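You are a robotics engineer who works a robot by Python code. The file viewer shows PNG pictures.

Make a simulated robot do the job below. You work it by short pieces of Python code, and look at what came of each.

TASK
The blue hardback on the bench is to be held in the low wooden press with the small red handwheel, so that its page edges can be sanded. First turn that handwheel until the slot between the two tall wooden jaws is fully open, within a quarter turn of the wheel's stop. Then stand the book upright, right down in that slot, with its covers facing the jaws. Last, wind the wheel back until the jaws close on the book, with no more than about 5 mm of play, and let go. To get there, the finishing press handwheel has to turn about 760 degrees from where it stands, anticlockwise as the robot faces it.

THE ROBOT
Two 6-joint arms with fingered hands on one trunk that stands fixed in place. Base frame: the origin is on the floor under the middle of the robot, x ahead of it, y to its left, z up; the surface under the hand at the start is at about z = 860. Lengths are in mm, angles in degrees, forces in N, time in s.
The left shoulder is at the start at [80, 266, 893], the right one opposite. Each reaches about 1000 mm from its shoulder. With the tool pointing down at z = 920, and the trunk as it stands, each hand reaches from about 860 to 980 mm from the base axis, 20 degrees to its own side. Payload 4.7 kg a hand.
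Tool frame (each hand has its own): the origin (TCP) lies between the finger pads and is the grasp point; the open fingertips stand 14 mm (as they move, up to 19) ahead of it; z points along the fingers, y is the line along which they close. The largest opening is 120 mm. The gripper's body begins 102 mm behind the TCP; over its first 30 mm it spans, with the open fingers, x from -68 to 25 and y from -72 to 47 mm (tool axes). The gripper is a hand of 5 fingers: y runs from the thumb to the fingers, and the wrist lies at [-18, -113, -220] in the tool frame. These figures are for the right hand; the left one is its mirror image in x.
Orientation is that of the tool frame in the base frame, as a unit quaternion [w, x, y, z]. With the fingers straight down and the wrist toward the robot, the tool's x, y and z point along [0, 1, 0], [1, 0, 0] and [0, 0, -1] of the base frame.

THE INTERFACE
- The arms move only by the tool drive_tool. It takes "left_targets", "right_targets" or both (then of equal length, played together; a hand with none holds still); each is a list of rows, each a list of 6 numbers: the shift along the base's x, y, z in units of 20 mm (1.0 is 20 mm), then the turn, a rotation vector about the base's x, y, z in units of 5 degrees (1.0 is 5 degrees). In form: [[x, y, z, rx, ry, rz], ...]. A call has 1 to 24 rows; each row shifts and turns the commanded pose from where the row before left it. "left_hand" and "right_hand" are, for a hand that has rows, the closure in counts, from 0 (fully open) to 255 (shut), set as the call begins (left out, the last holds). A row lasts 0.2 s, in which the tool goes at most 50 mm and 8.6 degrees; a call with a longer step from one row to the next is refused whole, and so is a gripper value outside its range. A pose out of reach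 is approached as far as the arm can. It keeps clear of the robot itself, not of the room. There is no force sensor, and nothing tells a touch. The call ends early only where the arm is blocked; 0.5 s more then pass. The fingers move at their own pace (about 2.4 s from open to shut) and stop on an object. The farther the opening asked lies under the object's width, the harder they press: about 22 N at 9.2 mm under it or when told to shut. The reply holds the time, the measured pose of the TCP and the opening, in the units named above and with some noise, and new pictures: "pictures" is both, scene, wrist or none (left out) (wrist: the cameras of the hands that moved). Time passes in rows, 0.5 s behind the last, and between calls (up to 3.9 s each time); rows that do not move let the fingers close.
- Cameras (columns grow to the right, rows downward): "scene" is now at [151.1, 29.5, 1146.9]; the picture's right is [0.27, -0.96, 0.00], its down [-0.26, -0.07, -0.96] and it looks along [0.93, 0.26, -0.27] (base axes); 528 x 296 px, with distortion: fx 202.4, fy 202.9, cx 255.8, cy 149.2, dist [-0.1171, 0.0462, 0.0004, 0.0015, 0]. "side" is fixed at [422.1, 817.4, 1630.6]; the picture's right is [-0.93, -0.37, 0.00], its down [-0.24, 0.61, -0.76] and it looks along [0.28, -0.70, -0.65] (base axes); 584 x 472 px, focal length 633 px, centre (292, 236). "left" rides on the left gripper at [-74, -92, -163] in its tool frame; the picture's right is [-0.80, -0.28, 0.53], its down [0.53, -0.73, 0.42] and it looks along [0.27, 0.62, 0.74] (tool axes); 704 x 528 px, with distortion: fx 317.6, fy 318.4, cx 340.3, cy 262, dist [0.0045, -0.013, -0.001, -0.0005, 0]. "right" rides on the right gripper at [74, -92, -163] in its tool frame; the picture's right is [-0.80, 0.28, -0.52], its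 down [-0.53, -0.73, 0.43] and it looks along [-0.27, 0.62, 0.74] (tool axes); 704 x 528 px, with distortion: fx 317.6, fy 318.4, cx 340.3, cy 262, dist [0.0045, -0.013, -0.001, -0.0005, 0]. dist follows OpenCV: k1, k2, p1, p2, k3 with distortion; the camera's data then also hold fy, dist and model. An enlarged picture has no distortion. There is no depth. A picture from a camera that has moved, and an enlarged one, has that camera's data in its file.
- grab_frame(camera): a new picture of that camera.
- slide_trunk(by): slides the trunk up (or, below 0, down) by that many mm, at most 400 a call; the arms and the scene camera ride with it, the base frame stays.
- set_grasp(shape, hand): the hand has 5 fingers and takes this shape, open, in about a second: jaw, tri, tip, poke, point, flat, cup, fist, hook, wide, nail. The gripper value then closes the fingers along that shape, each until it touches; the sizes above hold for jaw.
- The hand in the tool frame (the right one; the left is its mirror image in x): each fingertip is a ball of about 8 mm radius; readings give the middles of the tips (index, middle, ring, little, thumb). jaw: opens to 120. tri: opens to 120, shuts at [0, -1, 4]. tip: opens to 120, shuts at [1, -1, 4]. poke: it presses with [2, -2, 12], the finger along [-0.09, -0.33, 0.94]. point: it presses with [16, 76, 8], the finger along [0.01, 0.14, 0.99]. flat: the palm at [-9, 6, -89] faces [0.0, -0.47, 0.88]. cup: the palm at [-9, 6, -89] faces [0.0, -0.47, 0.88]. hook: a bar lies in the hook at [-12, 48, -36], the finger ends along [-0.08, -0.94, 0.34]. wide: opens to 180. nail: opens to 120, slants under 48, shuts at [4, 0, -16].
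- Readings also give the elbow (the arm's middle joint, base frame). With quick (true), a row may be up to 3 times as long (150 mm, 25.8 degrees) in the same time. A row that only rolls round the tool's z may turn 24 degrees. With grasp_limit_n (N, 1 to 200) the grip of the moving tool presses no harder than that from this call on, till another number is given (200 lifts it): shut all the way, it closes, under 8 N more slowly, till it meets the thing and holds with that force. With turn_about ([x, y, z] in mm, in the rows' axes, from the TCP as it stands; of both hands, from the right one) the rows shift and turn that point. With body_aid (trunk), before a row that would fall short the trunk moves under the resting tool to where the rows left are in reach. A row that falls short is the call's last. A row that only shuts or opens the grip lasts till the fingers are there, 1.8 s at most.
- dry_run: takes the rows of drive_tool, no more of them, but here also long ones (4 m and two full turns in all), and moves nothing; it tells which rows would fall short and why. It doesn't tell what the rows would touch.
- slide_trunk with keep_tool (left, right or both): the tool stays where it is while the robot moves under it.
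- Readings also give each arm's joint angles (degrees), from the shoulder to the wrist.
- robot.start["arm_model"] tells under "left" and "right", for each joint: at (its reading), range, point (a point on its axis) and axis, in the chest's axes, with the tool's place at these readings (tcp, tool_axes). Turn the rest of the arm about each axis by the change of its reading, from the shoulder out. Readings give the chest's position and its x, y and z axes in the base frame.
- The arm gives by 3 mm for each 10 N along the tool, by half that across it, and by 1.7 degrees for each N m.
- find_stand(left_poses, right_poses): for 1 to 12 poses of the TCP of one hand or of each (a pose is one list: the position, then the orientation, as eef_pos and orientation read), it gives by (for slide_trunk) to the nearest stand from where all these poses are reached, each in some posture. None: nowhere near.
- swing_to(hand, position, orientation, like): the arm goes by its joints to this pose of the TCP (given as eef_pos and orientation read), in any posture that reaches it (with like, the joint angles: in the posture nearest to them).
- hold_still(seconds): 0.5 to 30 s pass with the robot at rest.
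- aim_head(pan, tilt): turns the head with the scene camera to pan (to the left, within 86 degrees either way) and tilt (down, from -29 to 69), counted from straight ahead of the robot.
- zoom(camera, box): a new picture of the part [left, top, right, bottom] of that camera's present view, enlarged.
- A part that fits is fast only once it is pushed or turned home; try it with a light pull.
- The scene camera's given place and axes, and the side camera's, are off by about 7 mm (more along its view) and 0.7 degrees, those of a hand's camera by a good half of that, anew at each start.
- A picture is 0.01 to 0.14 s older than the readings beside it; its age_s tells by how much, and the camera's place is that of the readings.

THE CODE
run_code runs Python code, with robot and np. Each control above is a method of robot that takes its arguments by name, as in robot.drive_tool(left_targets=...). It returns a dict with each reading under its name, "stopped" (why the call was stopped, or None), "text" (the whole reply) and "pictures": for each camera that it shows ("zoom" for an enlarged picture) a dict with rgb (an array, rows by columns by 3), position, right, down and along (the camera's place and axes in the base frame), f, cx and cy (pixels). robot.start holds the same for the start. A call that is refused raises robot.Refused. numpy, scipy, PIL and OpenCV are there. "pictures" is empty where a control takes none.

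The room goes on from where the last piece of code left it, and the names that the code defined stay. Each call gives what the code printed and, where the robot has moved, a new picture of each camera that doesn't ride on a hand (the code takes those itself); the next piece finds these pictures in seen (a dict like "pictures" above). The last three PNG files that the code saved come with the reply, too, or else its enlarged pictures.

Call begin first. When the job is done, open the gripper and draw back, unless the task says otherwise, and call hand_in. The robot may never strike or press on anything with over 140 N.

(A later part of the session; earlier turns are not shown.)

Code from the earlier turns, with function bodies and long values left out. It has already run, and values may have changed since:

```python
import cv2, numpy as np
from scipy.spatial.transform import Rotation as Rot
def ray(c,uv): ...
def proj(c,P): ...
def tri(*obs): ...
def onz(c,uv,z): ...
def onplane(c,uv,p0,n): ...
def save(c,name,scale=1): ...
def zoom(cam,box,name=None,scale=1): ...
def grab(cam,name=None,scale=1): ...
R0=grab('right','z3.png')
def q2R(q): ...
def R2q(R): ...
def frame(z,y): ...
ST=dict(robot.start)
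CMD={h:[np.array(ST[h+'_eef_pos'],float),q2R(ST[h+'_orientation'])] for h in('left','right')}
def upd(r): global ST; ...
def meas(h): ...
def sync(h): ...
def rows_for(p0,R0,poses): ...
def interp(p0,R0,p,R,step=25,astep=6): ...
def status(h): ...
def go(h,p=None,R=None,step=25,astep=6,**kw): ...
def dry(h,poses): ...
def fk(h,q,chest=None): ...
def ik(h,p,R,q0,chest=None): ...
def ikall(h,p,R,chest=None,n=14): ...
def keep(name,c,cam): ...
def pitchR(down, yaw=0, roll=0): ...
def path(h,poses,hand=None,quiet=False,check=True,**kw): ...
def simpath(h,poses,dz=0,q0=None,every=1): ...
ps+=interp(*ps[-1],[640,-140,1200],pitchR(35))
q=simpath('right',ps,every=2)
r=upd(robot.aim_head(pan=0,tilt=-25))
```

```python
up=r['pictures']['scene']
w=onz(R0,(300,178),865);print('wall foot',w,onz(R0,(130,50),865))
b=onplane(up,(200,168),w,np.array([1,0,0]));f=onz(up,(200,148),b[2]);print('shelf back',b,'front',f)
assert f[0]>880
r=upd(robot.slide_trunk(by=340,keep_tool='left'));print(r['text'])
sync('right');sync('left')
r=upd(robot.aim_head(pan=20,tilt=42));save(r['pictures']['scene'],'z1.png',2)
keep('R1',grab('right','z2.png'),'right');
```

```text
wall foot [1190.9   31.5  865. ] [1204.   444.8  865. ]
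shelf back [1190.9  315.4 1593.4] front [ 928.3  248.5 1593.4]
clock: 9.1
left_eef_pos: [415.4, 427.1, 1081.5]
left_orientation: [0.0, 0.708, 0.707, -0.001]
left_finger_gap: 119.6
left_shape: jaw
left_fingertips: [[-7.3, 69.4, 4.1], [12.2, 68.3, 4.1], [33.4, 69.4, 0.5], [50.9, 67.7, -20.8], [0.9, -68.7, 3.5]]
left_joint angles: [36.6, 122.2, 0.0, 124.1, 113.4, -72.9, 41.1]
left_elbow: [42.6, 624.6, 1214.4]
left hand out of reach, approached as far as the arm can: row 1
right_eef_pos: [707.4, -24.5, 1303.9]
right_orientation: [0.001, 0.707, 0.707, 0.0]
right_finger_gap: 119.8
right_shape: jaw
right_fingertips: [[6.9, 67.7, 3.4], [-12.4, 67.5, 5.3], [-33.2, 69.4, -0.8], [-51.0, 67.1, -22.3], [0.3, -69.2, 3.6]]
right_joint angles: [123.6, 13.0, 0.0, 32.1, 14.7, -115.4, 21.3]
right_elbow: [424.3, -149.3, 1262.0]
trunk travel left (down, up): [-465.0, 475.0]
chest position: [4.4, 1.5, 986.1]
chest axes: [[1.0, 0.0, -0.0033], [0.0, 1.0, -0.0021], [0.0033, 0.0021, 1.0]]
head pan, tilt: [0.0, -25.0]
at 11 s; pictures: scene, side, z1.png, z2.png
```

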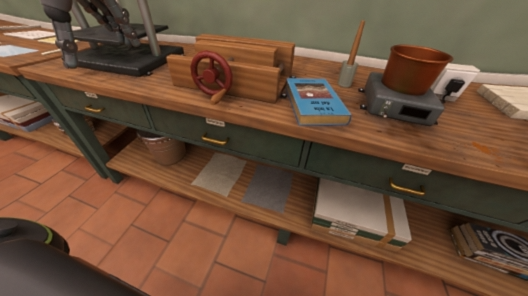

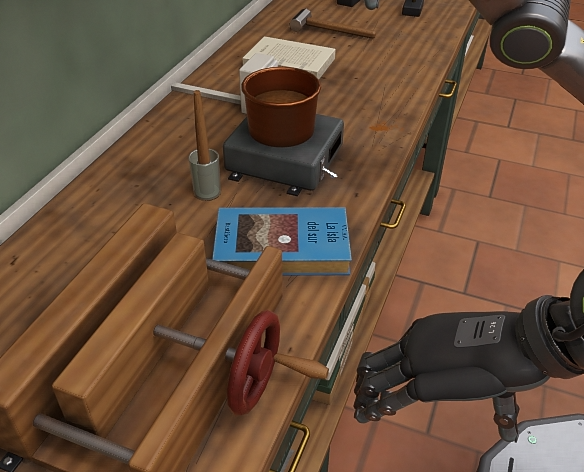

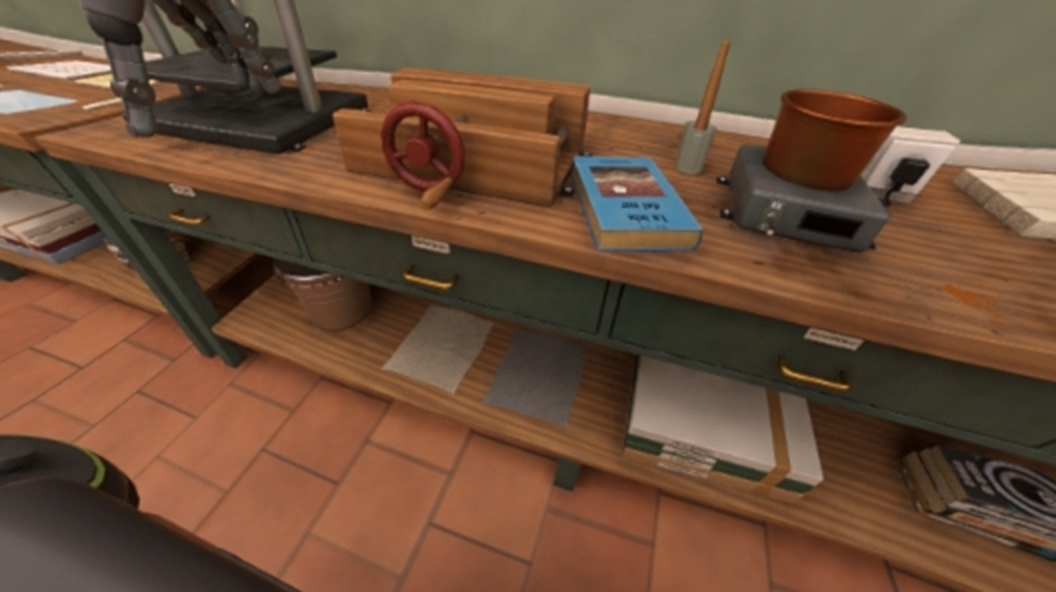

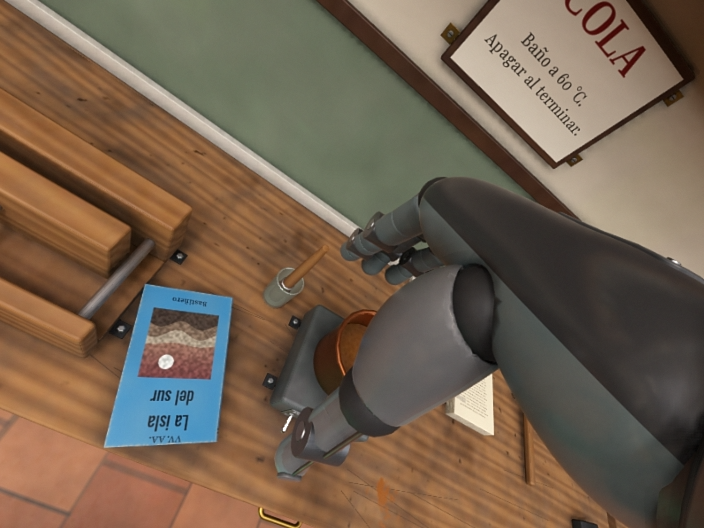

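```python
r=upd(robot.slide_trunk(by=260));sync('right');sync('left');status('left');status('right');print(ST['chest position'])
r=upd(robot.aim_head(pan=20,tilt=45))
ps=interp(*CMD['right'],[700,-40,1400],pitchR(90))
ps+=interp(*ps[-1],[640,-40,1150],pitchR(90))
q=simpath('right',ps,every=3)
psl=interp(*CMD['left'],[520,400,1150],pitchR(80))
psl+=interp(*psl[-1],[480,360,1000],pitchR(0))
q=simpath('left',psl,every=2)
for q,m in ikall('left',[590,354,955],pitchR(0),None,8): print(q,m)
```

```text
left t 14.8 pos [ 416.2  428.4 1342.1] err [0. 0. 0.] rerr [0. 0. 0.] gap 119.6 J [37.0, 121.5, 0.0, 124.6, 112.9, -73.4, 41.7] elb [45.5, 632.0, 1474.2]
right t 14.8 pos [ 708.5  -23.9 1563.1] err [0. 0. 0.] rerr [0. 0. 0.] gap 119.8 J [122.6, 13.0, 0.0, 34.1, 14.7, -116.4, 21.7] elb [428.4, -149.6, 1516.4]
[3.7, 2.0, 1249.0]
0 [ 707.  -26. 1540.] [ 122.   12.    0.   32.   14. -115.   21.] e 12 m 0 elb [ 434. -146. 1511.]
3 [ 704.  -33. 1470.] [ 117.   10.    0.   31.   14. -115.   20.] e 45 m 0 elb [ 452. -143. 1480.]
6 [ 700.  -40. 1400.] [ 111.    9.    0.   35.   14. -115.   20.] e 73 m 0 elb [ 476. -145. 1431.]
9 [ 684.  -40. 1332.] [  80.   10.    0.   91.   24. -115.   29.] e 87 m 0 elb [ 516. -220. 1212.]
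12 [ 667.  -40. 1264.] [  67.  -16.    0.  108.  -32. -115.    4.] e 84 m 0 elb [ 434.  -73. 1089.]
15 [ 651.  -40. 1195.] [  59.  -21.    0.  113.  -37. -115.   -1.] e 65 m 0 elb [ 394.  -53. 1043.]
17 [ 640.  -40. 1150.] [  54.  -23.    0.  115.  -37. -115.   -2.] e 50 m 0 elb [ 372.  -50. 1019.]
0 [ 428.  425. 1321.] [ 37. 116.   0. 127. 107. -74.  45.] e 0 m 17 elb [  69.  646. 1449.]
2 [ 451.  419. 1278.] [ 29. 116.   0. 131.  99. -67.  50.] e 0 m 13 elb [  78.  648. 1447.]
4 [ 474.  413. 1235.] [ 15. 124.   0. 134.  90. -49.  57.] e 0 m 10 elb [  76.  619. 1493.]
6 [ 497.  406. 1193.] [ -0. 134.   0. 136.  72. -32.  75.] e 0 m 8 elb [ 105.  577. 1543.]
8 [ 520.  400. 1150.] [-15. 143.   0. 136.  35. -24. 113.] e 0 m 4 elb [ 162.  527. 1576.]
10 [ 514.  394. 1129.] [-22. 140.   0. 144.   4. -41. 135.] e 3 m 0 elb [ 178.  552. 1548.]
12 [ 509.  389. 1107.] [-35. 139.   0. 144. -23. -55. 150.] e 26 m 0 elb [ 214.  565. 1517.]
14 [ 503.  383. 1086.] [-58. 147.   0. 144. -44. -88. 160.] e 30 m 0 elb [ 302.  543. 1467.]
16 [ 497.  377. 1064.] [-66. 147.   0. 144. -52. -98. 157.] e 42 m 0 elb [ 314.  552. 1437.]
18 [ 491.  371. 1043.] [-66. 147.   0. 144. -54. -99. 155.] e 78 m 0 elb [ 314.  552. 1437.]
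20 [ 486.  366. 1021.] [ -66.  147.    0.  144.  -56. -100.  153.] e 119 m 0 elb [ 314.  552. 1437.]
22 [ 480.  360. 1000.] [-66. 142.   0. 142. -65. -96. 150.] e 162 m 0 elb [ 285.  579. 1431.]
[ -7.8  14.1   0.  104.6  16.2  30.4  -2.4] 37.081904153402384
at 16 s; pictures: scene, side
```

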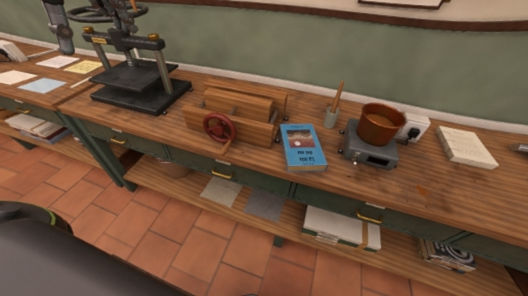

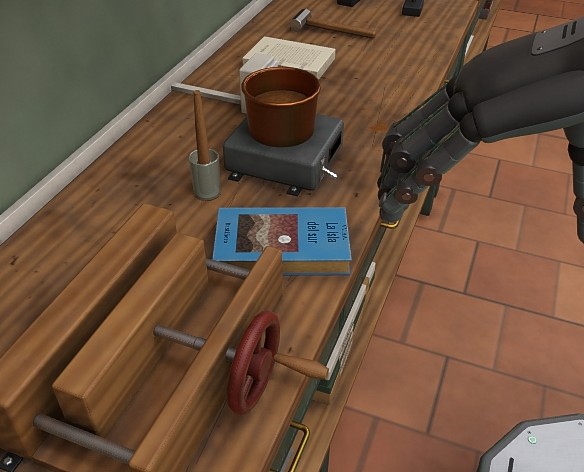

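```python
def jsim(h,q1,q0=None,n=8):
    q0=np.array(ST[h+'_joint angles'] if q0 is None else q0,float)
    for s in np.linspace(0,1,n+1):
        p,R,pts=fk(h,q0+(np.array(q1)-q0)*s);print('%.2f'%s,'tcp',np.round(p),'z',np.round(R.apply([0,0,1]),2),'elb',np.round(pts[3]),'wr',np.round(pts[5]))
for tgt in [([520,400,1120],pitchR(50))]:
    for q,m in ikall('left',*tgt,None,10):
        print('L',q,m)
        if m>5: jsim('left',q)
for tgt in [([640,-80,1150],pitchR(45,20))]:
    for q,m in ikall('right',*tgt,None,10):
        print('R',q,m)
        if m>5: jsim('right',q)
```

```text
R [ 34.4  -8.4   0.  136.4   5.2 -87.5  -5.2] 7.645217156702131
0.00 tcp [ 704.  -27. 1567.] z [ 0.  0. -1.] elb [ 430. -150. 1520.] wr [ 589.  -45. 1787.]
0.12 tcp [ 752.  -15. 1501.] z [ 0.1 -0.  -1. ] elb [ 473. -153. 1443.] wr [ 623.  -39. 1711.]
0.25 tcp [ 783.   -5. 1432.] z [ 0.2 -0.  -1. ] elb [ 501. -159. 1359.] wr [ 640.  -41. 1632.]
0.38 tcp [ 796.    2. 1364.] z [ 0.2  0.  -1. ] elb [ 511. -165. 1273.] wr [ 641.  -50. 1551.]
0.50 tcp [ 792.    2. 1301.] z [ 0.3  0.1 -0.9] elb [ 504. -171. 1187.] wr [ 625.  -66. 1473.]
0.62 tcp [ 772.   -4. 1247.] z [ 0.4  0.1 -0.9] elb [ 481. -177. 1105.] wr [ 595.  -89. 1399.]
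0.75 tcp [ 739.  -20. 1204.] z [ 0.5  0.2 -0.8] elb [ 442. -180. 1030.] wr [ 550. -117. 1333.]
0.88 tcp [ 695.  -45. 1171.] z [ 0.6  0.2 -0.8] elb [ 390. -181.  965.] wr [ 493. -147. 1274.]
1.00 tcp [ 640.  -80. 1150.] z [ 0.7  0.2 -0.7] elb [ 328. -178.  912.] wr [ 424. -178. 1226.]
at 16 s; pictures: none, as the robot has not moved
```

```python
def swing(h,p,R,like=None):
    a=dict(hand=h,position=[float(v) for v in p],orientation=R2q(R))
    if like is not None: a['like']=[float(v) for v in like]
    r=upd(robot.swing_to(**a));CMD[h]=[np.array(p,float),R]
    if r['stopped']: print('STOPPED',r['text']);sync(h)
    status(h);return r
swing('right',[640,-80,1150],pitchR(45,20),[34.4,-8.4,0,136.4,5.2,-87.5,-5.2])
keep('R2',grab('right','z1.png'),'right');
for tgt in [([660,440,1120],pitchR(45)),([490,354,960],pitchR(0))]:
    for q,m in ikall('left',*tgt,None,10):
        print('L',q,m)
        if m>5: jsim('left',q)
```

```text
Traceback (most recent call last):
  File "code13", line 8, in <module>
    swing('right',[640,-80,1150],pitchR(45,20),[34.4,-8.4,0,136.4,5.2,-87.5,-5.2])
    ~~~~~^^^^^^^^^^^^^^^^^^^^^^^^^^^^^^^^^^^^^^^^^^^^^^^^^^^^^^^^^^^^^^^^^^^^^^^^^
  File "code13", line 5, in swing
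    r=upd(robot.swing_to(**a));CMD[h]=[np.array(p,float),R]
          ~~~~~~~~~~~~~~^^^^^
Refused: it found no way there; nothing moved
at 16 s; pictures: scene, side
```

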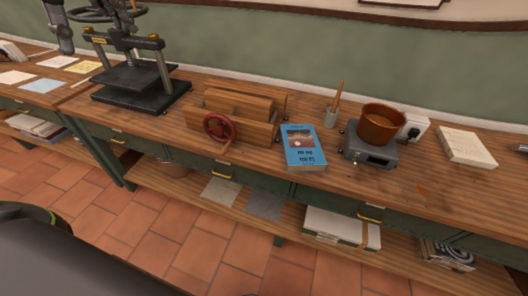

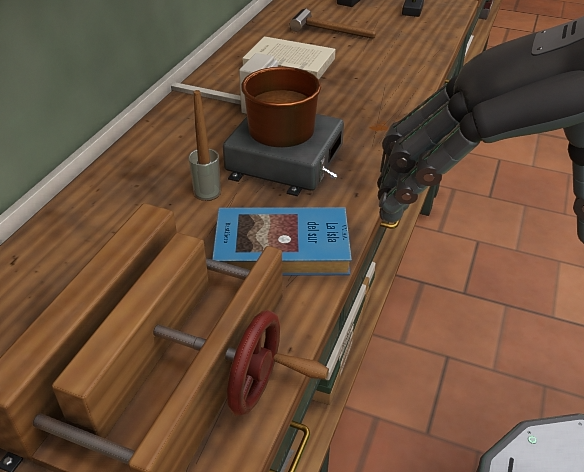

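```python
def jposes(h,q1,pend=None,Rend=None,step=30,astep=6):
    q0=np.array(ST[h+'_joint angles'],float);q1=np.array(q1,float)
    p0,R0,_=fk(h,q0);p1,R1,_=fk(h,q1)
    d0=CMD[h][0]-p0;r0=(CMD[h][1]*R0.inv()).as_rotvec()
    d1=d0 if pend is None else np.array(pend)-p1; r1=r0 if Rend is None else (Rend*R1.inv()).as_rotvec()
    out=[];last=CMD[h];ql=q0
    ss=np.linspace(0,1,301)[1:]
    for s in ss:
        q=q0+(q1-q0)*s
        p,R,_=fk(h,q);p=p+d0*(1-s)+d1*s;R=Rot.from_rotvec(r0*(1-s)+r1*s)*R
        if np.linalg.norm(p-last[0])>step or np.degrees((R*last[1].inv()).magnitude())>astep or np.abs(q-ql).max()>7 or s==1:
            out.append((p,R));last=(p,R);ql=q
    return out
ps=jposes('right',[40,0,0,120,5,-80,0])
print(len(ps),ps[-1][0],ps[-1][1].apply([0,0,1]));jsim('right',[40,0,0,120,5,-80,0])
dry('right',ps[:24]);
```

```text
17 [ 740.3 -103.3 1130.5] [ 0.6  0.1 -0.8]
0.00 tcp [ 704.  -27. 1567.] z [ 0.  0. -1.] elb [ 430. -150. 1520.] wr [ 589.  -45. 1787.]
0.12 tcp [ 758.  -26. 1506.] z [ 0.1 -0.  -1. ] elb [ 472. -159. 1450.] wr [ 628.  -50. 1716.]
0.25 tcp [ 798.  -26. 1442.] z [ 0.2 -0.  -1. ] elb [ 500. -170. 1374.] wr [ 654.  -58. 1641.]
0.38 tcp [ 823.  -29. 1377.] z [ 0.2  0.  -1. ] elb [ 514. -182. 1295.] wr [ 665.  -72. 1564.]
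0.50 tcp [ 832.  -35. 1315.] z [ 0.3  0.  -0.9] elb [ 513. -194. 1215.] wr [ 662.  -89. 1487.]
0.62 tcp [ 827.  -46. 1257.] z [ 0.4  0.1 -0.9] elb [ 497. -206. 1137.] wr [ 645. -110. 1413.]
0.75 tcp [ 809.  -61. 1207.] z [ 0.5  0.1 -0.9] elb [ 468. -217. 1063.] wr [ 615. -133. 1344.]
0.88 tcp [ 778.  -81. 1166.] z [ 0.6  0.1 -0.8] elb [ 426. -225.  996.] wr [ 572. -158. 1282.]
1.00 tcp [ 736. -107. 1134.] z [ 0.6  0.1 -0.8] elb [ 372. -231.  938.] wr [ 518. -183. 1228.]
every row is in reach
right fingertips at the last pose, as now bent (base frame): [[789.0, -81.0, 1172.0], [795.0, -101.0, 1172.0], [798.0, -120.0, 1177.0], [788.0, -141.0, 1193.0], [691.0, -119.0, 1084.0]]
at 16 s; pictures: scene, side
```

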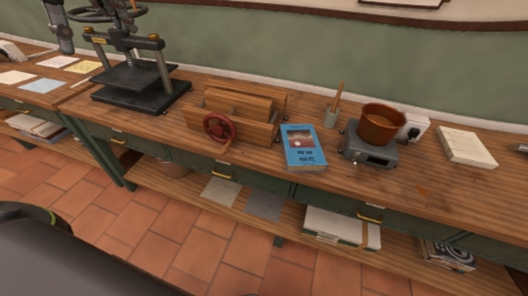

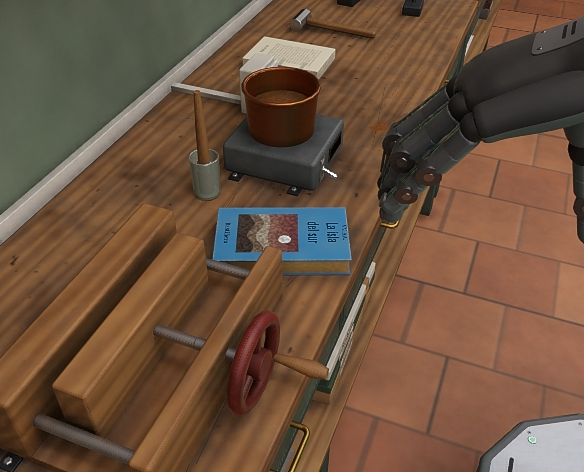

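```python
path('right',ps)
keep('R2',grab('right','z1.png'),'right');
for tgt in [([660,440,1120],pitchR(45)),([490,354,960],pitchR(0))]:
    for q,m in ikall('left',*tgt,None,10):
        print('L',q,m)
        if m>5: jsim('left',q)
```

```text
right t 19.8 pos [ 737.1 -104.7 1129.6] err [-3.2 -1.4 -0.9] rerr [-0.1 -0.1  0.1] gap 119.8 J [39.9, -0.2, 0.0, 120.1, 4.9, -80.0, -0.3] elb [370.3, -231.3, 938.2]
L [ 14.2  58.3   0.  127.7  19.8 -54.6  44.7] 16.316383067057657
0.00 tcp [ 414.  424. 1345.] z [ 0. -0. -1.] elb [  47.  630. 1475.] wr [ 300.  443. 1565.]
0.12 tcp [ 463.  440. 1316.] z [ 0.1  0.  -1. ] elb [  84.  654. 1433.] wr [ 331.  460. 1525.]
0.25 tcp [ 508.  449. 1286.] z [ 0.2  0.  -1. ] elb [ 116.  671. 1385.] wr [ 358.  472. 1482.]
0.38 tcp [ 549.  454. 1256.] z [ 0.3  0.  -1. ] elb [ 143.  682. 1332.] wr [ 380.  481. 1436.]
0.50 tcp [ 584.  455. 1226.] z [ 0.4 -0.  -0.9] elb [ 165.  685. 1276.] wr [ 398.  485. 1388.]
0.62 tcp [ 613.  453. 1197.] z [ 0.5 -0.  -0.9] elb [ 180.  681. 1217.] wr [ 412.  485. 1339.]
0.75 tcp [ 635.  449. 1170.] z [ 0.6 -0.  -0.8] elb [ 188.  670. 1158.] wr [ 420.  480. 1290.]
0.88 tcp [ 651.  444. 1144.] z [ 0.6 -0.  -0.8] elb [ 191.  651. 1099.] wr [ 424.  471. 1242.]
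1.00 tcp [ 660.  440. 1120.] z [ 0.7  0.  -0.7] elb [ 187.  625. 1043.] wr [ 424.  458. 1196.]
L [  14.2   58.3    0.   127.7 -160.2   54.6 -135.3] 3.786477366798863
L [-20.8  13.8   0.  115.2  13.9  32.4   0.2] 28.799930020724517
0.00 tcp [ 414.  424. 1345.] z [ 0. -0. -1.] elb [  47.  630. 1475.] wr [ 300.  443. 1565.]
0.12 tcp [ 502.  416. 1296.] z [ 0.2 -0.1 -1. ] elb [ 107.  668. 1398.] wr [ 361.  481. 1489.]
0.25 tcp [ 569.  404. 1243.] z [ 0.3 -0.3 -0.9] elb [ 145.  686. 1303.] wr [ 404.  508. 1397.]
0.38 tcp [ 613.  394. 1189.] z [ 0.5 -0.4 -0.8] elb [ 158.  684. 1198.] wr [ 427.  523. 1293.]
0.50 tcp [ 632.  389. 1135.] z [ 0.6 -0.5 -0.6] elb [ 144.  659. 1094.] wr [ 428.  523. 1184.]
0.62 tcp [ 626.  388. 1083.] z [ 0.8 -0.4 -0.5] elb [ 109.  613. 1000.] wr [ 409.  508. 1079.]
0.75 tcp [ 598.  385. 1033.] z [ 0.9 -0.3 -0.3] elb [ 57. 546. 925.] wr [372. 476. 984.]
0.88 tcp [550. 375. 991.] z [ 1.  -0.2 -0.1] elb [ -1. 461. 874.] wr [323. 430. 906.]
1.00 tcp [490. 354. 960.] z [ 1. -0.  0.] elb [-58. 364. 852.] wr [270. 372. 847.]
at 20 s; pictures: scene, side, z1.png
```

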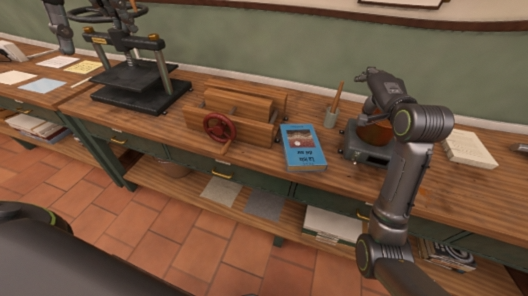

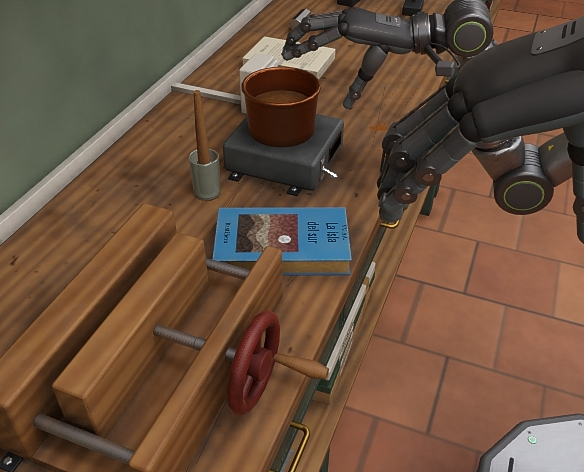

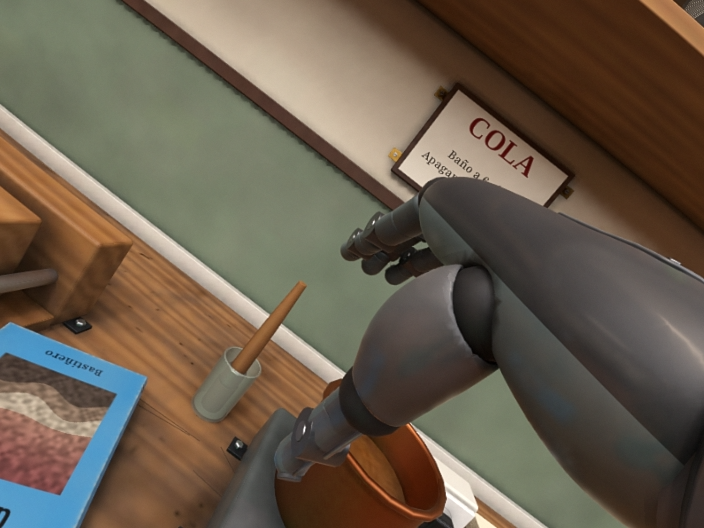

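```python
sync('right');sync('left')
ps=jposes('left',[25.6,89.9,0,126.2,66.4,-64,43.2]);path('left',ps);sync('left')
keep('L1',grab('left','z1.png'),'left');
ps=jposes('left',[14.2,58.3,0,127.7,19.8,-54.6,44.7]);path('left',ps);sync('left')
keep('L2',grab('left','z2.png'),'left');
```

```text
left t 22.1 pos [ 586.3  454.9 1221.8] err [-0.7 -0.9 -1.7] rerr [-0.2  0.2  0.2] gap 119.6 J [-6.3, 130.1, 0.0, 124.2, 49.8, -20.3, 81.3] elb [116.8, 596.9, 1518.4]
Traceback (most recent call last):
  File "code16", line 5, in <module>
    ps=jposes('left',[14.2,58.3,0,127.7,19.8,-54.6,44.7]);path('left',ps);sync('left')
                                                          ~~~~^^^^^^^^^^^
  File "code8", line 9, in path
    if 'would fall short' in t: raise RuntimeError('DRY: '+t)
                                ^^^^^^^^^^^^^^^^^^^^^^^^^^^^^
RuntimeError: DRY: left hand would fall short: row 9, 10 (row 9: joint 2 at its end (1 is at the shoulder); short by 20.0 mm and 2.0 degrees; another posture of the arm reaches the last pose; with body_aid the robot looks for a place from which the rows are in reach)
left fingertips at the last pose, as now bent (base frame): [[711.0, 433.0, 1162.0], [712.0, 453.0, 1161.0], [709.0, 473.0, 1165.0], [692.0, 491.0, 1180.0], [613.0, 441.0, 1066.0]]
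at 22 s; pictures: scene, side, z1.png
```

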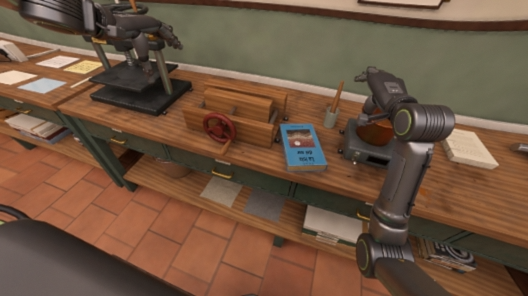

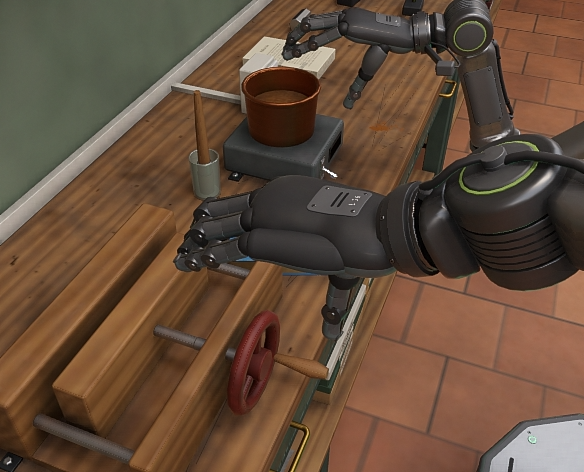

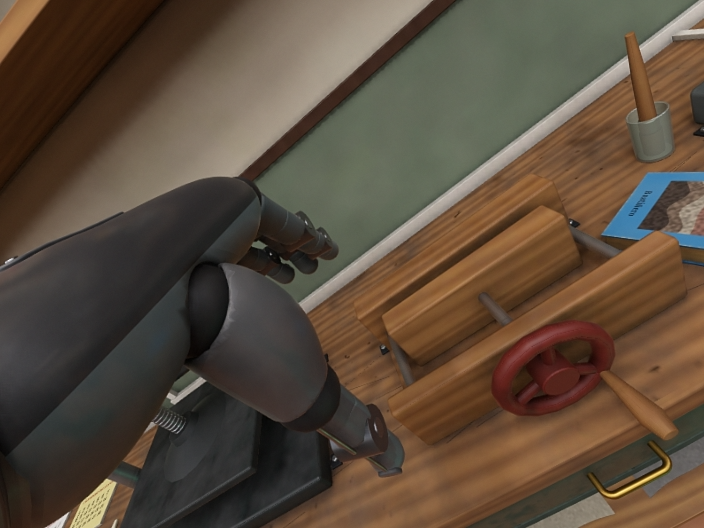

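```python
keep('L1z',zoom('left',[340,160,704,440],'z1.png',1.5),'left')
q=[14.2,58.3,0,127.7,19.8,-54.6,44.7];jsim('left',q)
swing('left',[660,440,1120],pitchR(45),q)
keep('L2',grab('left','z2.png'),'left');
```

```text
0.00 tcp [ 584.  454. 1226.] z [ 0.4 -0.  -0.9] elb [ 119.  595. 1519.] wr [ 398.  484. 1388.]
0.12 tcp [ 588.  472. 1217.] z [ 0.4 -0.  -0.9] elb [ 108.  633. 1466.] wr [ 392.  503. 1367.]
0.25 tcp [ 594.  484. 1205.] z [ 0.5 -0.  -0.9] elb [ 103.  663. 1408.] wr [ 389.  515. 1342.]
0.38 tcp [ 602.  492. 1191.] z [ 0.6 -0.  -0.8] elb [ 104.  683. 1346.] wr [ 388.  522. 1315.]
0.50 tcp [ 611.  493. 1176.] z [ 0.6 -0.  -0.8] elb [ 111.  692. 1282.] wr [ 391.  522. 1288.]
0.62 tcp [ 622.  489. 1161.] z [ 0.6 -0.  -0.8] elb [ 124.  691. 1217.] wr [ 396.  515. 1261.]
0.75 tcp [ 634.  479. 1145.] z [ 0.7 -0.  -0.8] elb [ 141.  680. 1154.] wr [ 404.  502. 1236.]
0.88 tcp [ 647.  462. 1131.] z [ 0.7  0.  -0.7] elb [ 162.  657. 1095.] wr [ 413.  483. 1213.]
1.00 tcp [ 660.  440. 1118.] z [ 0.7 -0.  -0.7] elb [ 186.  625. 1041.] wr [ 424.  458. 1194.]
Traceback (most recent call last):
  File "code17", line 4, in <module>
    swing('left',[660,440,1120],pitchR(45),q)
    ~~~~~^^^^^^^^^^^^^^^^^^^^^^^^^^^^^^^^^^^^
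  File "code13", line 5, in swing
    r=upd(robot.swing_to(**a));CMD[h]=[np.array(p,float),R]
          ~~~~~~~~~~~~~~^^^^^
Refused: it found no way there; nothing moved
at 22 s; pictures: scene, side, z1.png
```

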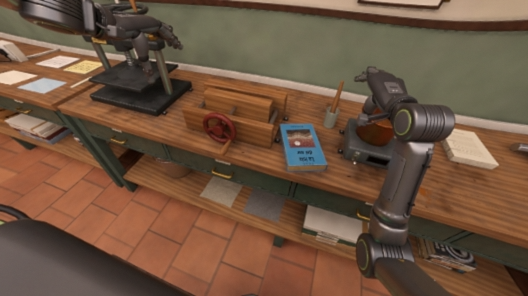

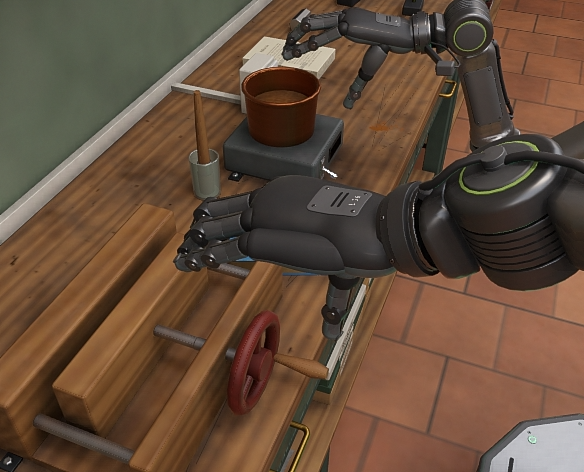

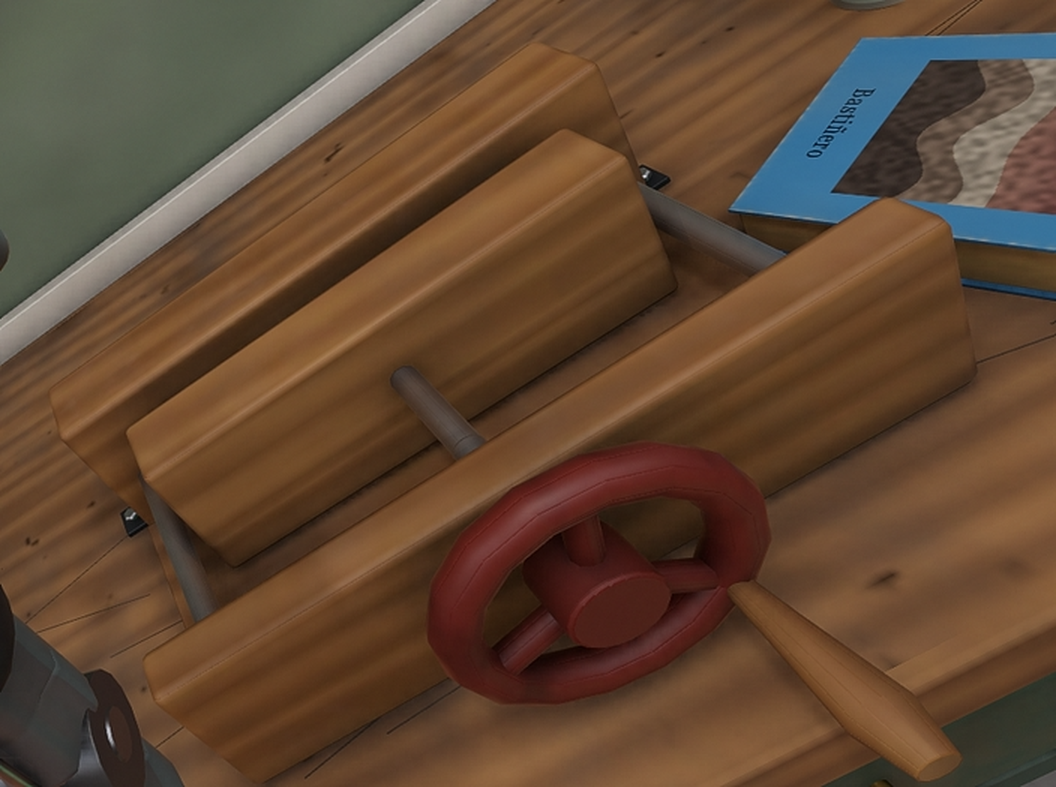

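```python
q=[-20.8,13.8,0,115.2,13.9,32.4,0.2]
sol=ikall('left',[480,380,1040],pitchR(0),None,8);print(sol)
jsim('left',sol[0][0])
try:
    swing('left',[480,380,1040],pitchR(0),sol[0][0])
except Exception as e:
    print('like',e)
```

```text
[(array([ -21.4,   23.9,    0. ,  127.7, -138.1,  -24.2,  158.5]), np.float64(13.54440213588714)), (array([-21.4,  24. ,   0. , 127.7,  41.9,  24.3, -21.6]), np.float64(16.263986567031267))]
0.00 tcp [ 584.  454. 1226.] z [ 0.4 -0.  -0.9] elb [ 119.  595. 1519.] wr [ 398.  484. 1388.]
0.12 tcp [ 594.  473. 1192.] z [ 0.5 -0.1 -0.9] elb [ 110.  650. 1436.] wr [ 390.  520. 1325.]
0.25 tcp [ 597.  481. 1160.] z [ 0.6 -0.1 -0.8] elb [  94.  684. 1343.] wr [ 377.  542. 1258.]
0.38 tcp [ 592.  482. 1132.] z [ 0.7 -0.2 -0.7] elb [  72.  695. 1247.] wr [ 360.  550. 1189.]
0.50 tcp [ 579.  476. 1108.] z [ 0.8 -0.2 -0.5] elb [  46.  684. 1151.] wr [ 340.  543. 1121.]
0.62 tcp [ 558.  463. 1087.] z [ 0.9 -0.2 -0.4] elb [  16.  649. 1062.] wr [ 319.  523. 1059.]
0.75 tcp [ 532.  443. 1069.] z [ 1.  -0.1 -0.2] elb [-13. 594. 984.] wr [ 297.  490. 1004.]
0.88 tcp [ 504.  415. 1053.] z [ 1.  -0.1 -0.1] elb [-40. 522. 921.] wr [277. 448. 960.]
1.00 tcp [ 480.  380. 1040.] z [ 1. -0. -0.] elb [-62. 435. 876.] wr [260. 398. 927.]
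like it found no way there; nothing moved
at 22 s; pictures: scene, side
```

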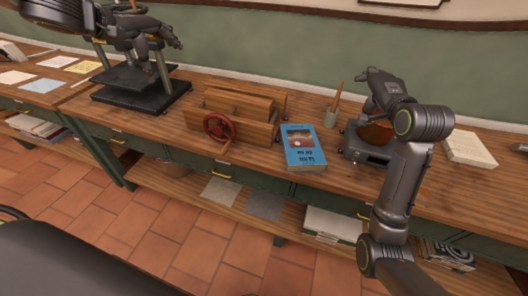

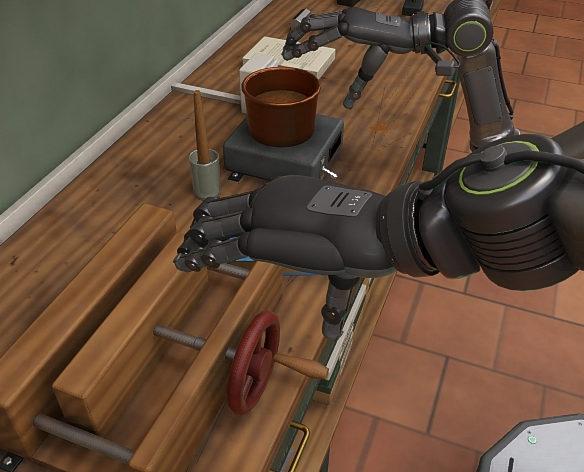

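```python
jsim('left',sol[1][0])
print(robot.dry_run(left_targets=rows_for(*CMD['left'],[(np.array([480,380,1040.]),pitchR(0))]))['text'])
try:
    swing('left',[480,380,1040],pitchR(0),sol[1][0])
except Exception as e:
    print('like',e)
    try: swing('left',[480,380,1040],pitchR(0))
    except Exception as e: print('nolike',e)
```

```text
0.00 tcp [ 584.  454. 1226.] z [ 0.4 -0.  -0.9] elb [ 119.  595. 1519.] wr [ 398.  484. 1388.]
0.12 tcp [ 572.  447. 1173.] z [ 0.4 -0.1 -0.9] elb [ 110.  650. 1436.] wr [ 390.  520. 1325.]
0.25 tcp [ 559.  432. 1130.] z [ 0.5 -0.3 -0.8] elb [  94.  684. 1343.] wr [ 377.  542. 1258.]
0.38 tcp [ 547.  415. 1096.] z [ 0.5 -0.4 -0.8] elb [  72.  695. 1247.] wr [ 360.  550. 1189.]
0.50 tcp [ 536.  398. 1073.] z [ 0.6 -0.4 -0.6] elb [  46.  684. 1151.] wr [ 340.  543. 1121.]
0.62 tcp [ 525.  384. 1058.] z [ 0.8 -0.5 -0.5] elb [  16.  649. 1062.] wr [ 319.  523. 1059.]
0.75 tcp [ 513.  376. 1050.] z [ 0.9 -0.4 -0.3] elb [-13. 594. 984.] wr [ 297.  490. 1004.]
0.88 tcp [ 498.  375. 1045.] z [ 1.  -0.2 -0.1] elb [-40. 522. 921.] wr [277. 448. 960.]
1.00 tcp [ 480.  380. 1040.] z [ 1. -0. -0.] elb [-62. 435. 876.] wr [260. 398. 927.]
left hand would fall short: row 1 (row 1: the arm can't take that pose from this posture; short by 185.0 mm and 57.0 degrees; another posture of the arm reaches the last pose; with body_aid the robot looks for a place from which the rows are in reach)
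left fingertips at the last pose, as now bent (base frame): [[482.0, 373.0, 1111.0], [482.0, 393.0, 1111.0], [477.0, 413.0, 1112.0], [455.0, 431.0, 1110.0], [481.0, 380.0, 974.0]]
like it found no way there; nothing moved
nolike it found no way there; nothing moved
at 22 s; pictures: scene, side
```

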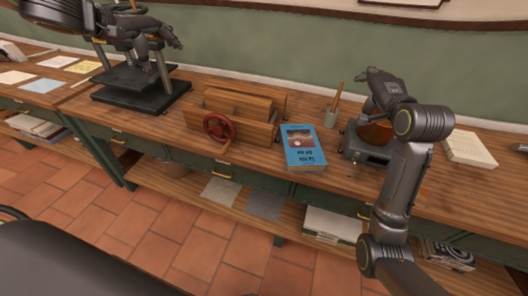

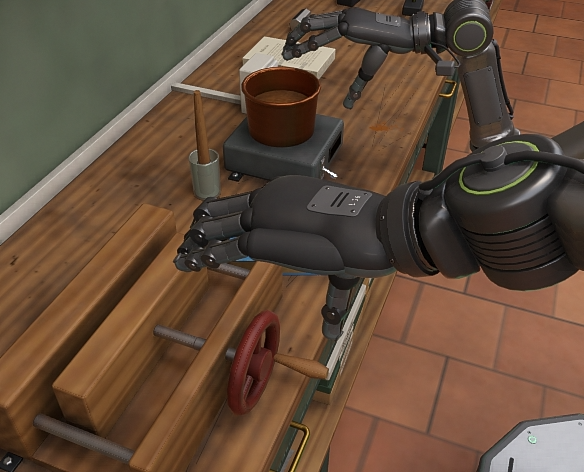

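```python
p,R=CMD['left']
try: swing('left',p+[0,0,30],R)
except Exception as e: print('tiny',e)
print(ST['left_joint angles'])
```

```text
left t 24.1 pos [ 585.6  454.1 1252.6] err [-0.7 -0.8  0.8] rerr [ 0.1 -0.3  0.1] gap 119.6 J [-1.5, 129.7, 0.0, 122.9, 64.2, -21.9, 68.0] elb [105.0, 596.5, 1519.8]
[-1.5, 129.7, 0.0, 122.9, 64.2, -21.9, 68.0]
at 24 s; pictures: scene, side
```

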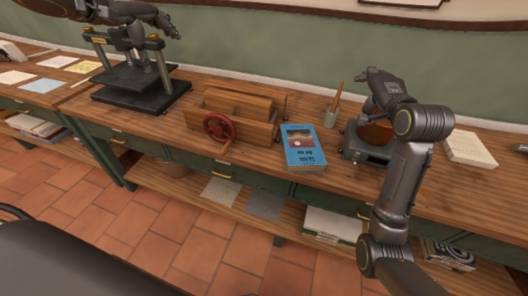

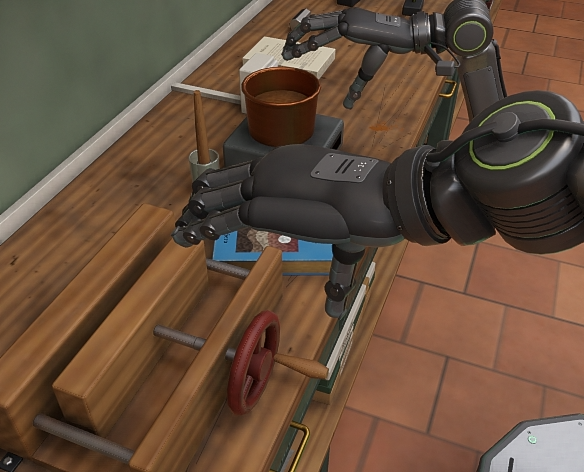

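```python
sync('left')
q0=np.array(ST['left_joint angles']);q1=np.array([14.2,58.3,0,127.7,19.8,-54.6,44.7])
for s in (0.85,0.7,0.55,0.4):
    q=q0+(q1-q0)*s;p,R,_=fk('left',q)
    try:
        swing('left',p,R,q);print('ok',s,q);break
    except Exception as e: print(s,np.round(q),np.round(p),e)
```

```text
left t 28.8 pos [ 644.4  462.3 1133.8] err [-0.5  0.  -0.1] rerr [ 0.3  0.2 -0.2] gap 119.6 J [11.4, 69.6, 0.0, 127.7, 26.1, -49.7, 48.8] elb [157.0, 666.1, 1114.5]
ok 0.85 [ 11.8  69.    0.  127.   26.5 -49.7  48.2]
at 29 s; pictures: scene, side
```

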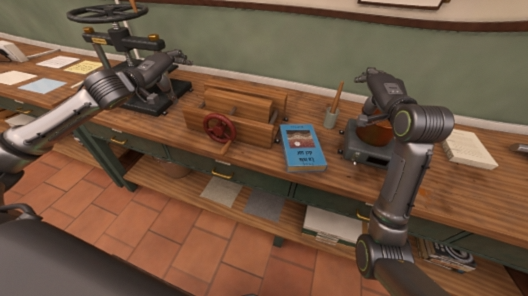

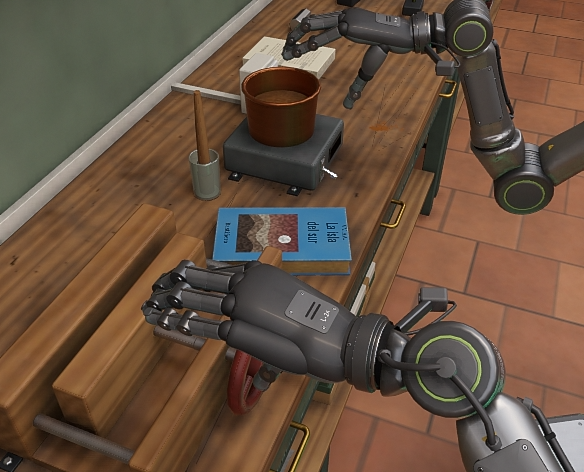

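```python
sync('left')
keep('L2',grab('left','z1.png'),'left');
ps=interp(*CMD['left'],[540,420,1020],pitchR(45));simpath('left',ps,every=2)
path('left',ps);sync('left')
keep('L3',grab('left','z2.png'),'left');
ps=interp(*CMD['left'],[490,380,960],pitchR(0),astep=4);simpath('left',ps,every=1);
```

```text
0 [ 629.  456. 1118.] [  8.  68.   0. 130.  22. -49.  50.] e 0 m 14 elb [ 145.  661. 1098.]
2 [ 600.  444. 1085.] [  2.  65.   0. 134.  14. -50.  54.] e 0 m 10 elb [ 115.  654. 1072.]
4 [ 570.  432. 1053.] [ -3.  60.   0. 138.   7. -49.  55.] e 0 m 6 elb [  83.  638. 1037.]
6 [ 540.  420. 1020.] [ -9.  54.   0. 140.   1. -48.  53.] e 0 m 4 elb [ 44. 611. 997.]
left t 30.7 pos [ 539.6  420.2 1018.8] err [-0.4  0.2 -1.2] rerr [-0.  -0.   0.1] gap 119.6 J [-9.6, 53.8, 0.0, 140.8, 0.6, -47.7, 53.2] elb [39.9, 612.9, 996.1]
0 [ 535.  417. 1014.] [-12.  50.   0. 140.  -5. -42.  53.] e 0 m 4 elb [ 25. 592. 976.]
1 [ 531.  414. 1009.] [-14.  46.   0. 139. -10. -37.  54.] e 0 m 5 elb [  8. 572. 958.]
2 [ 527.  410. 1004.] [-16.  42.   0. 137. -17. -32.  55.] e 0 m 7 elb [ -8. 552. 941.]
3 [523. 407. 999.] [-17.  38.   0. 136. -25. -26.  59.] e 0 m 8 elb [-23. 530. 927.]
4 [519. 403. 994.] [-19.  35.   0. 134. -36. -20.  67.] e 0 m 10 elb [-35. 509. 914.]
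5 [515. 400. 989.] [-20.  32.   0. 131. -53. -15.  81.] e 0 m 13 elb [-45. 489. 903.]
6 [511. 397. 984.] [-21.  29.   0. 129. -80. -13. 106.] e 0 m 15 elb [-53. 469. 894.]
7 [507. 393. 980.] [ -21.   26.    0.  126. -112.  -13.  135.] e 0 m 18 elb [-58. 451. 886.]
8 [502. 390. 975.] [ -21.   24.    0.  123. -134.  -17.  156.] e 0 m 16 elb [-61. 434. 879.]
9 [498. 387. 970.] [ -21.   22.    0.  120. -148.  -22.  168.] e 0 m 4 elb [-62. 420. 873.]
10 [494. 383. 965.] [ -21.   19.    0.  118. -154.  -27.  172.] e 4 m 0 elb [-62. 404. 867.]
11 [490. 380. 960.] [ -21.   17.    0.  116. -156.  -31.  172.] e 12 m 0 elb [-60. 387. 861.]
at 31 s; pictures: scene, side, z1.png, z2.png
```

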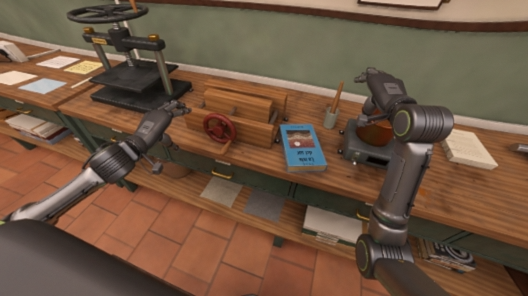

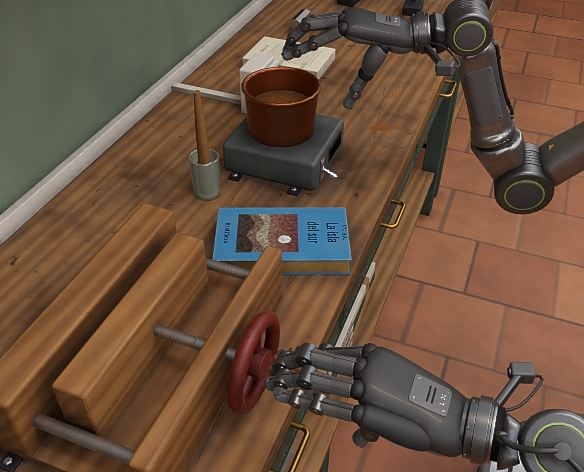

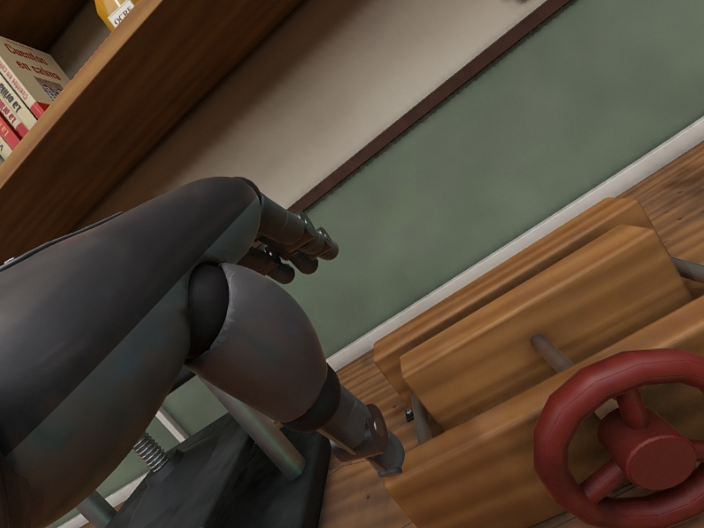

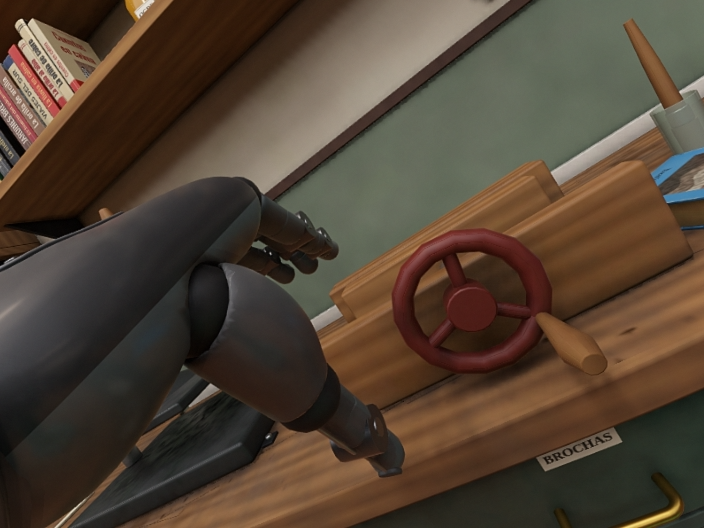

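```python
keep('L3z',zoom('left',[330,150,704,430],'z1.png',1.5),'left')
ps=interp(*CMD['left'],[520,330,1000],pitchR(40,0,40));simpath('left',ps,every=2)
path('left',ps);sync('left')
keep('L4',grab('left','z2.png',1.5),'left');
```

```text
0 [ 537.  407. 1016.] [-10.  52.   0. 140.   3. -44.  45.] e 0 m 4 elb [ 40. 605. 990.]
2 [ 531.  382. 1011.] [-10.  50.   0. 141.  10. -40.  29.] e 0 m 3 elb [ 37. 595. 978.]
4 [ 526.  356. 1005.] [ -9.  48.   0. 141.  20. -37.  10.] e 0 m 3 elb [ 39. 585. 967.]
6 [ 520.  330. 1000.] [ -8.  46.   0. 141.  31. -38. -10.] e 0 m 3 elb [ 46. 575. 955.]
left t 32.8 pos [ 520.1  329.1 1002.1] err [ 0.1 -0.9  2.1] rerr [-0.5 -0.  -0.2] gap 119.6 J [-8.3, 46.6, 0.0, 141.8, 30.8, -38.1, -8.9] elb [44.1, 576.9, 958.1]
at 33 s; pictures: scene, side, z1.png, z2.png
```

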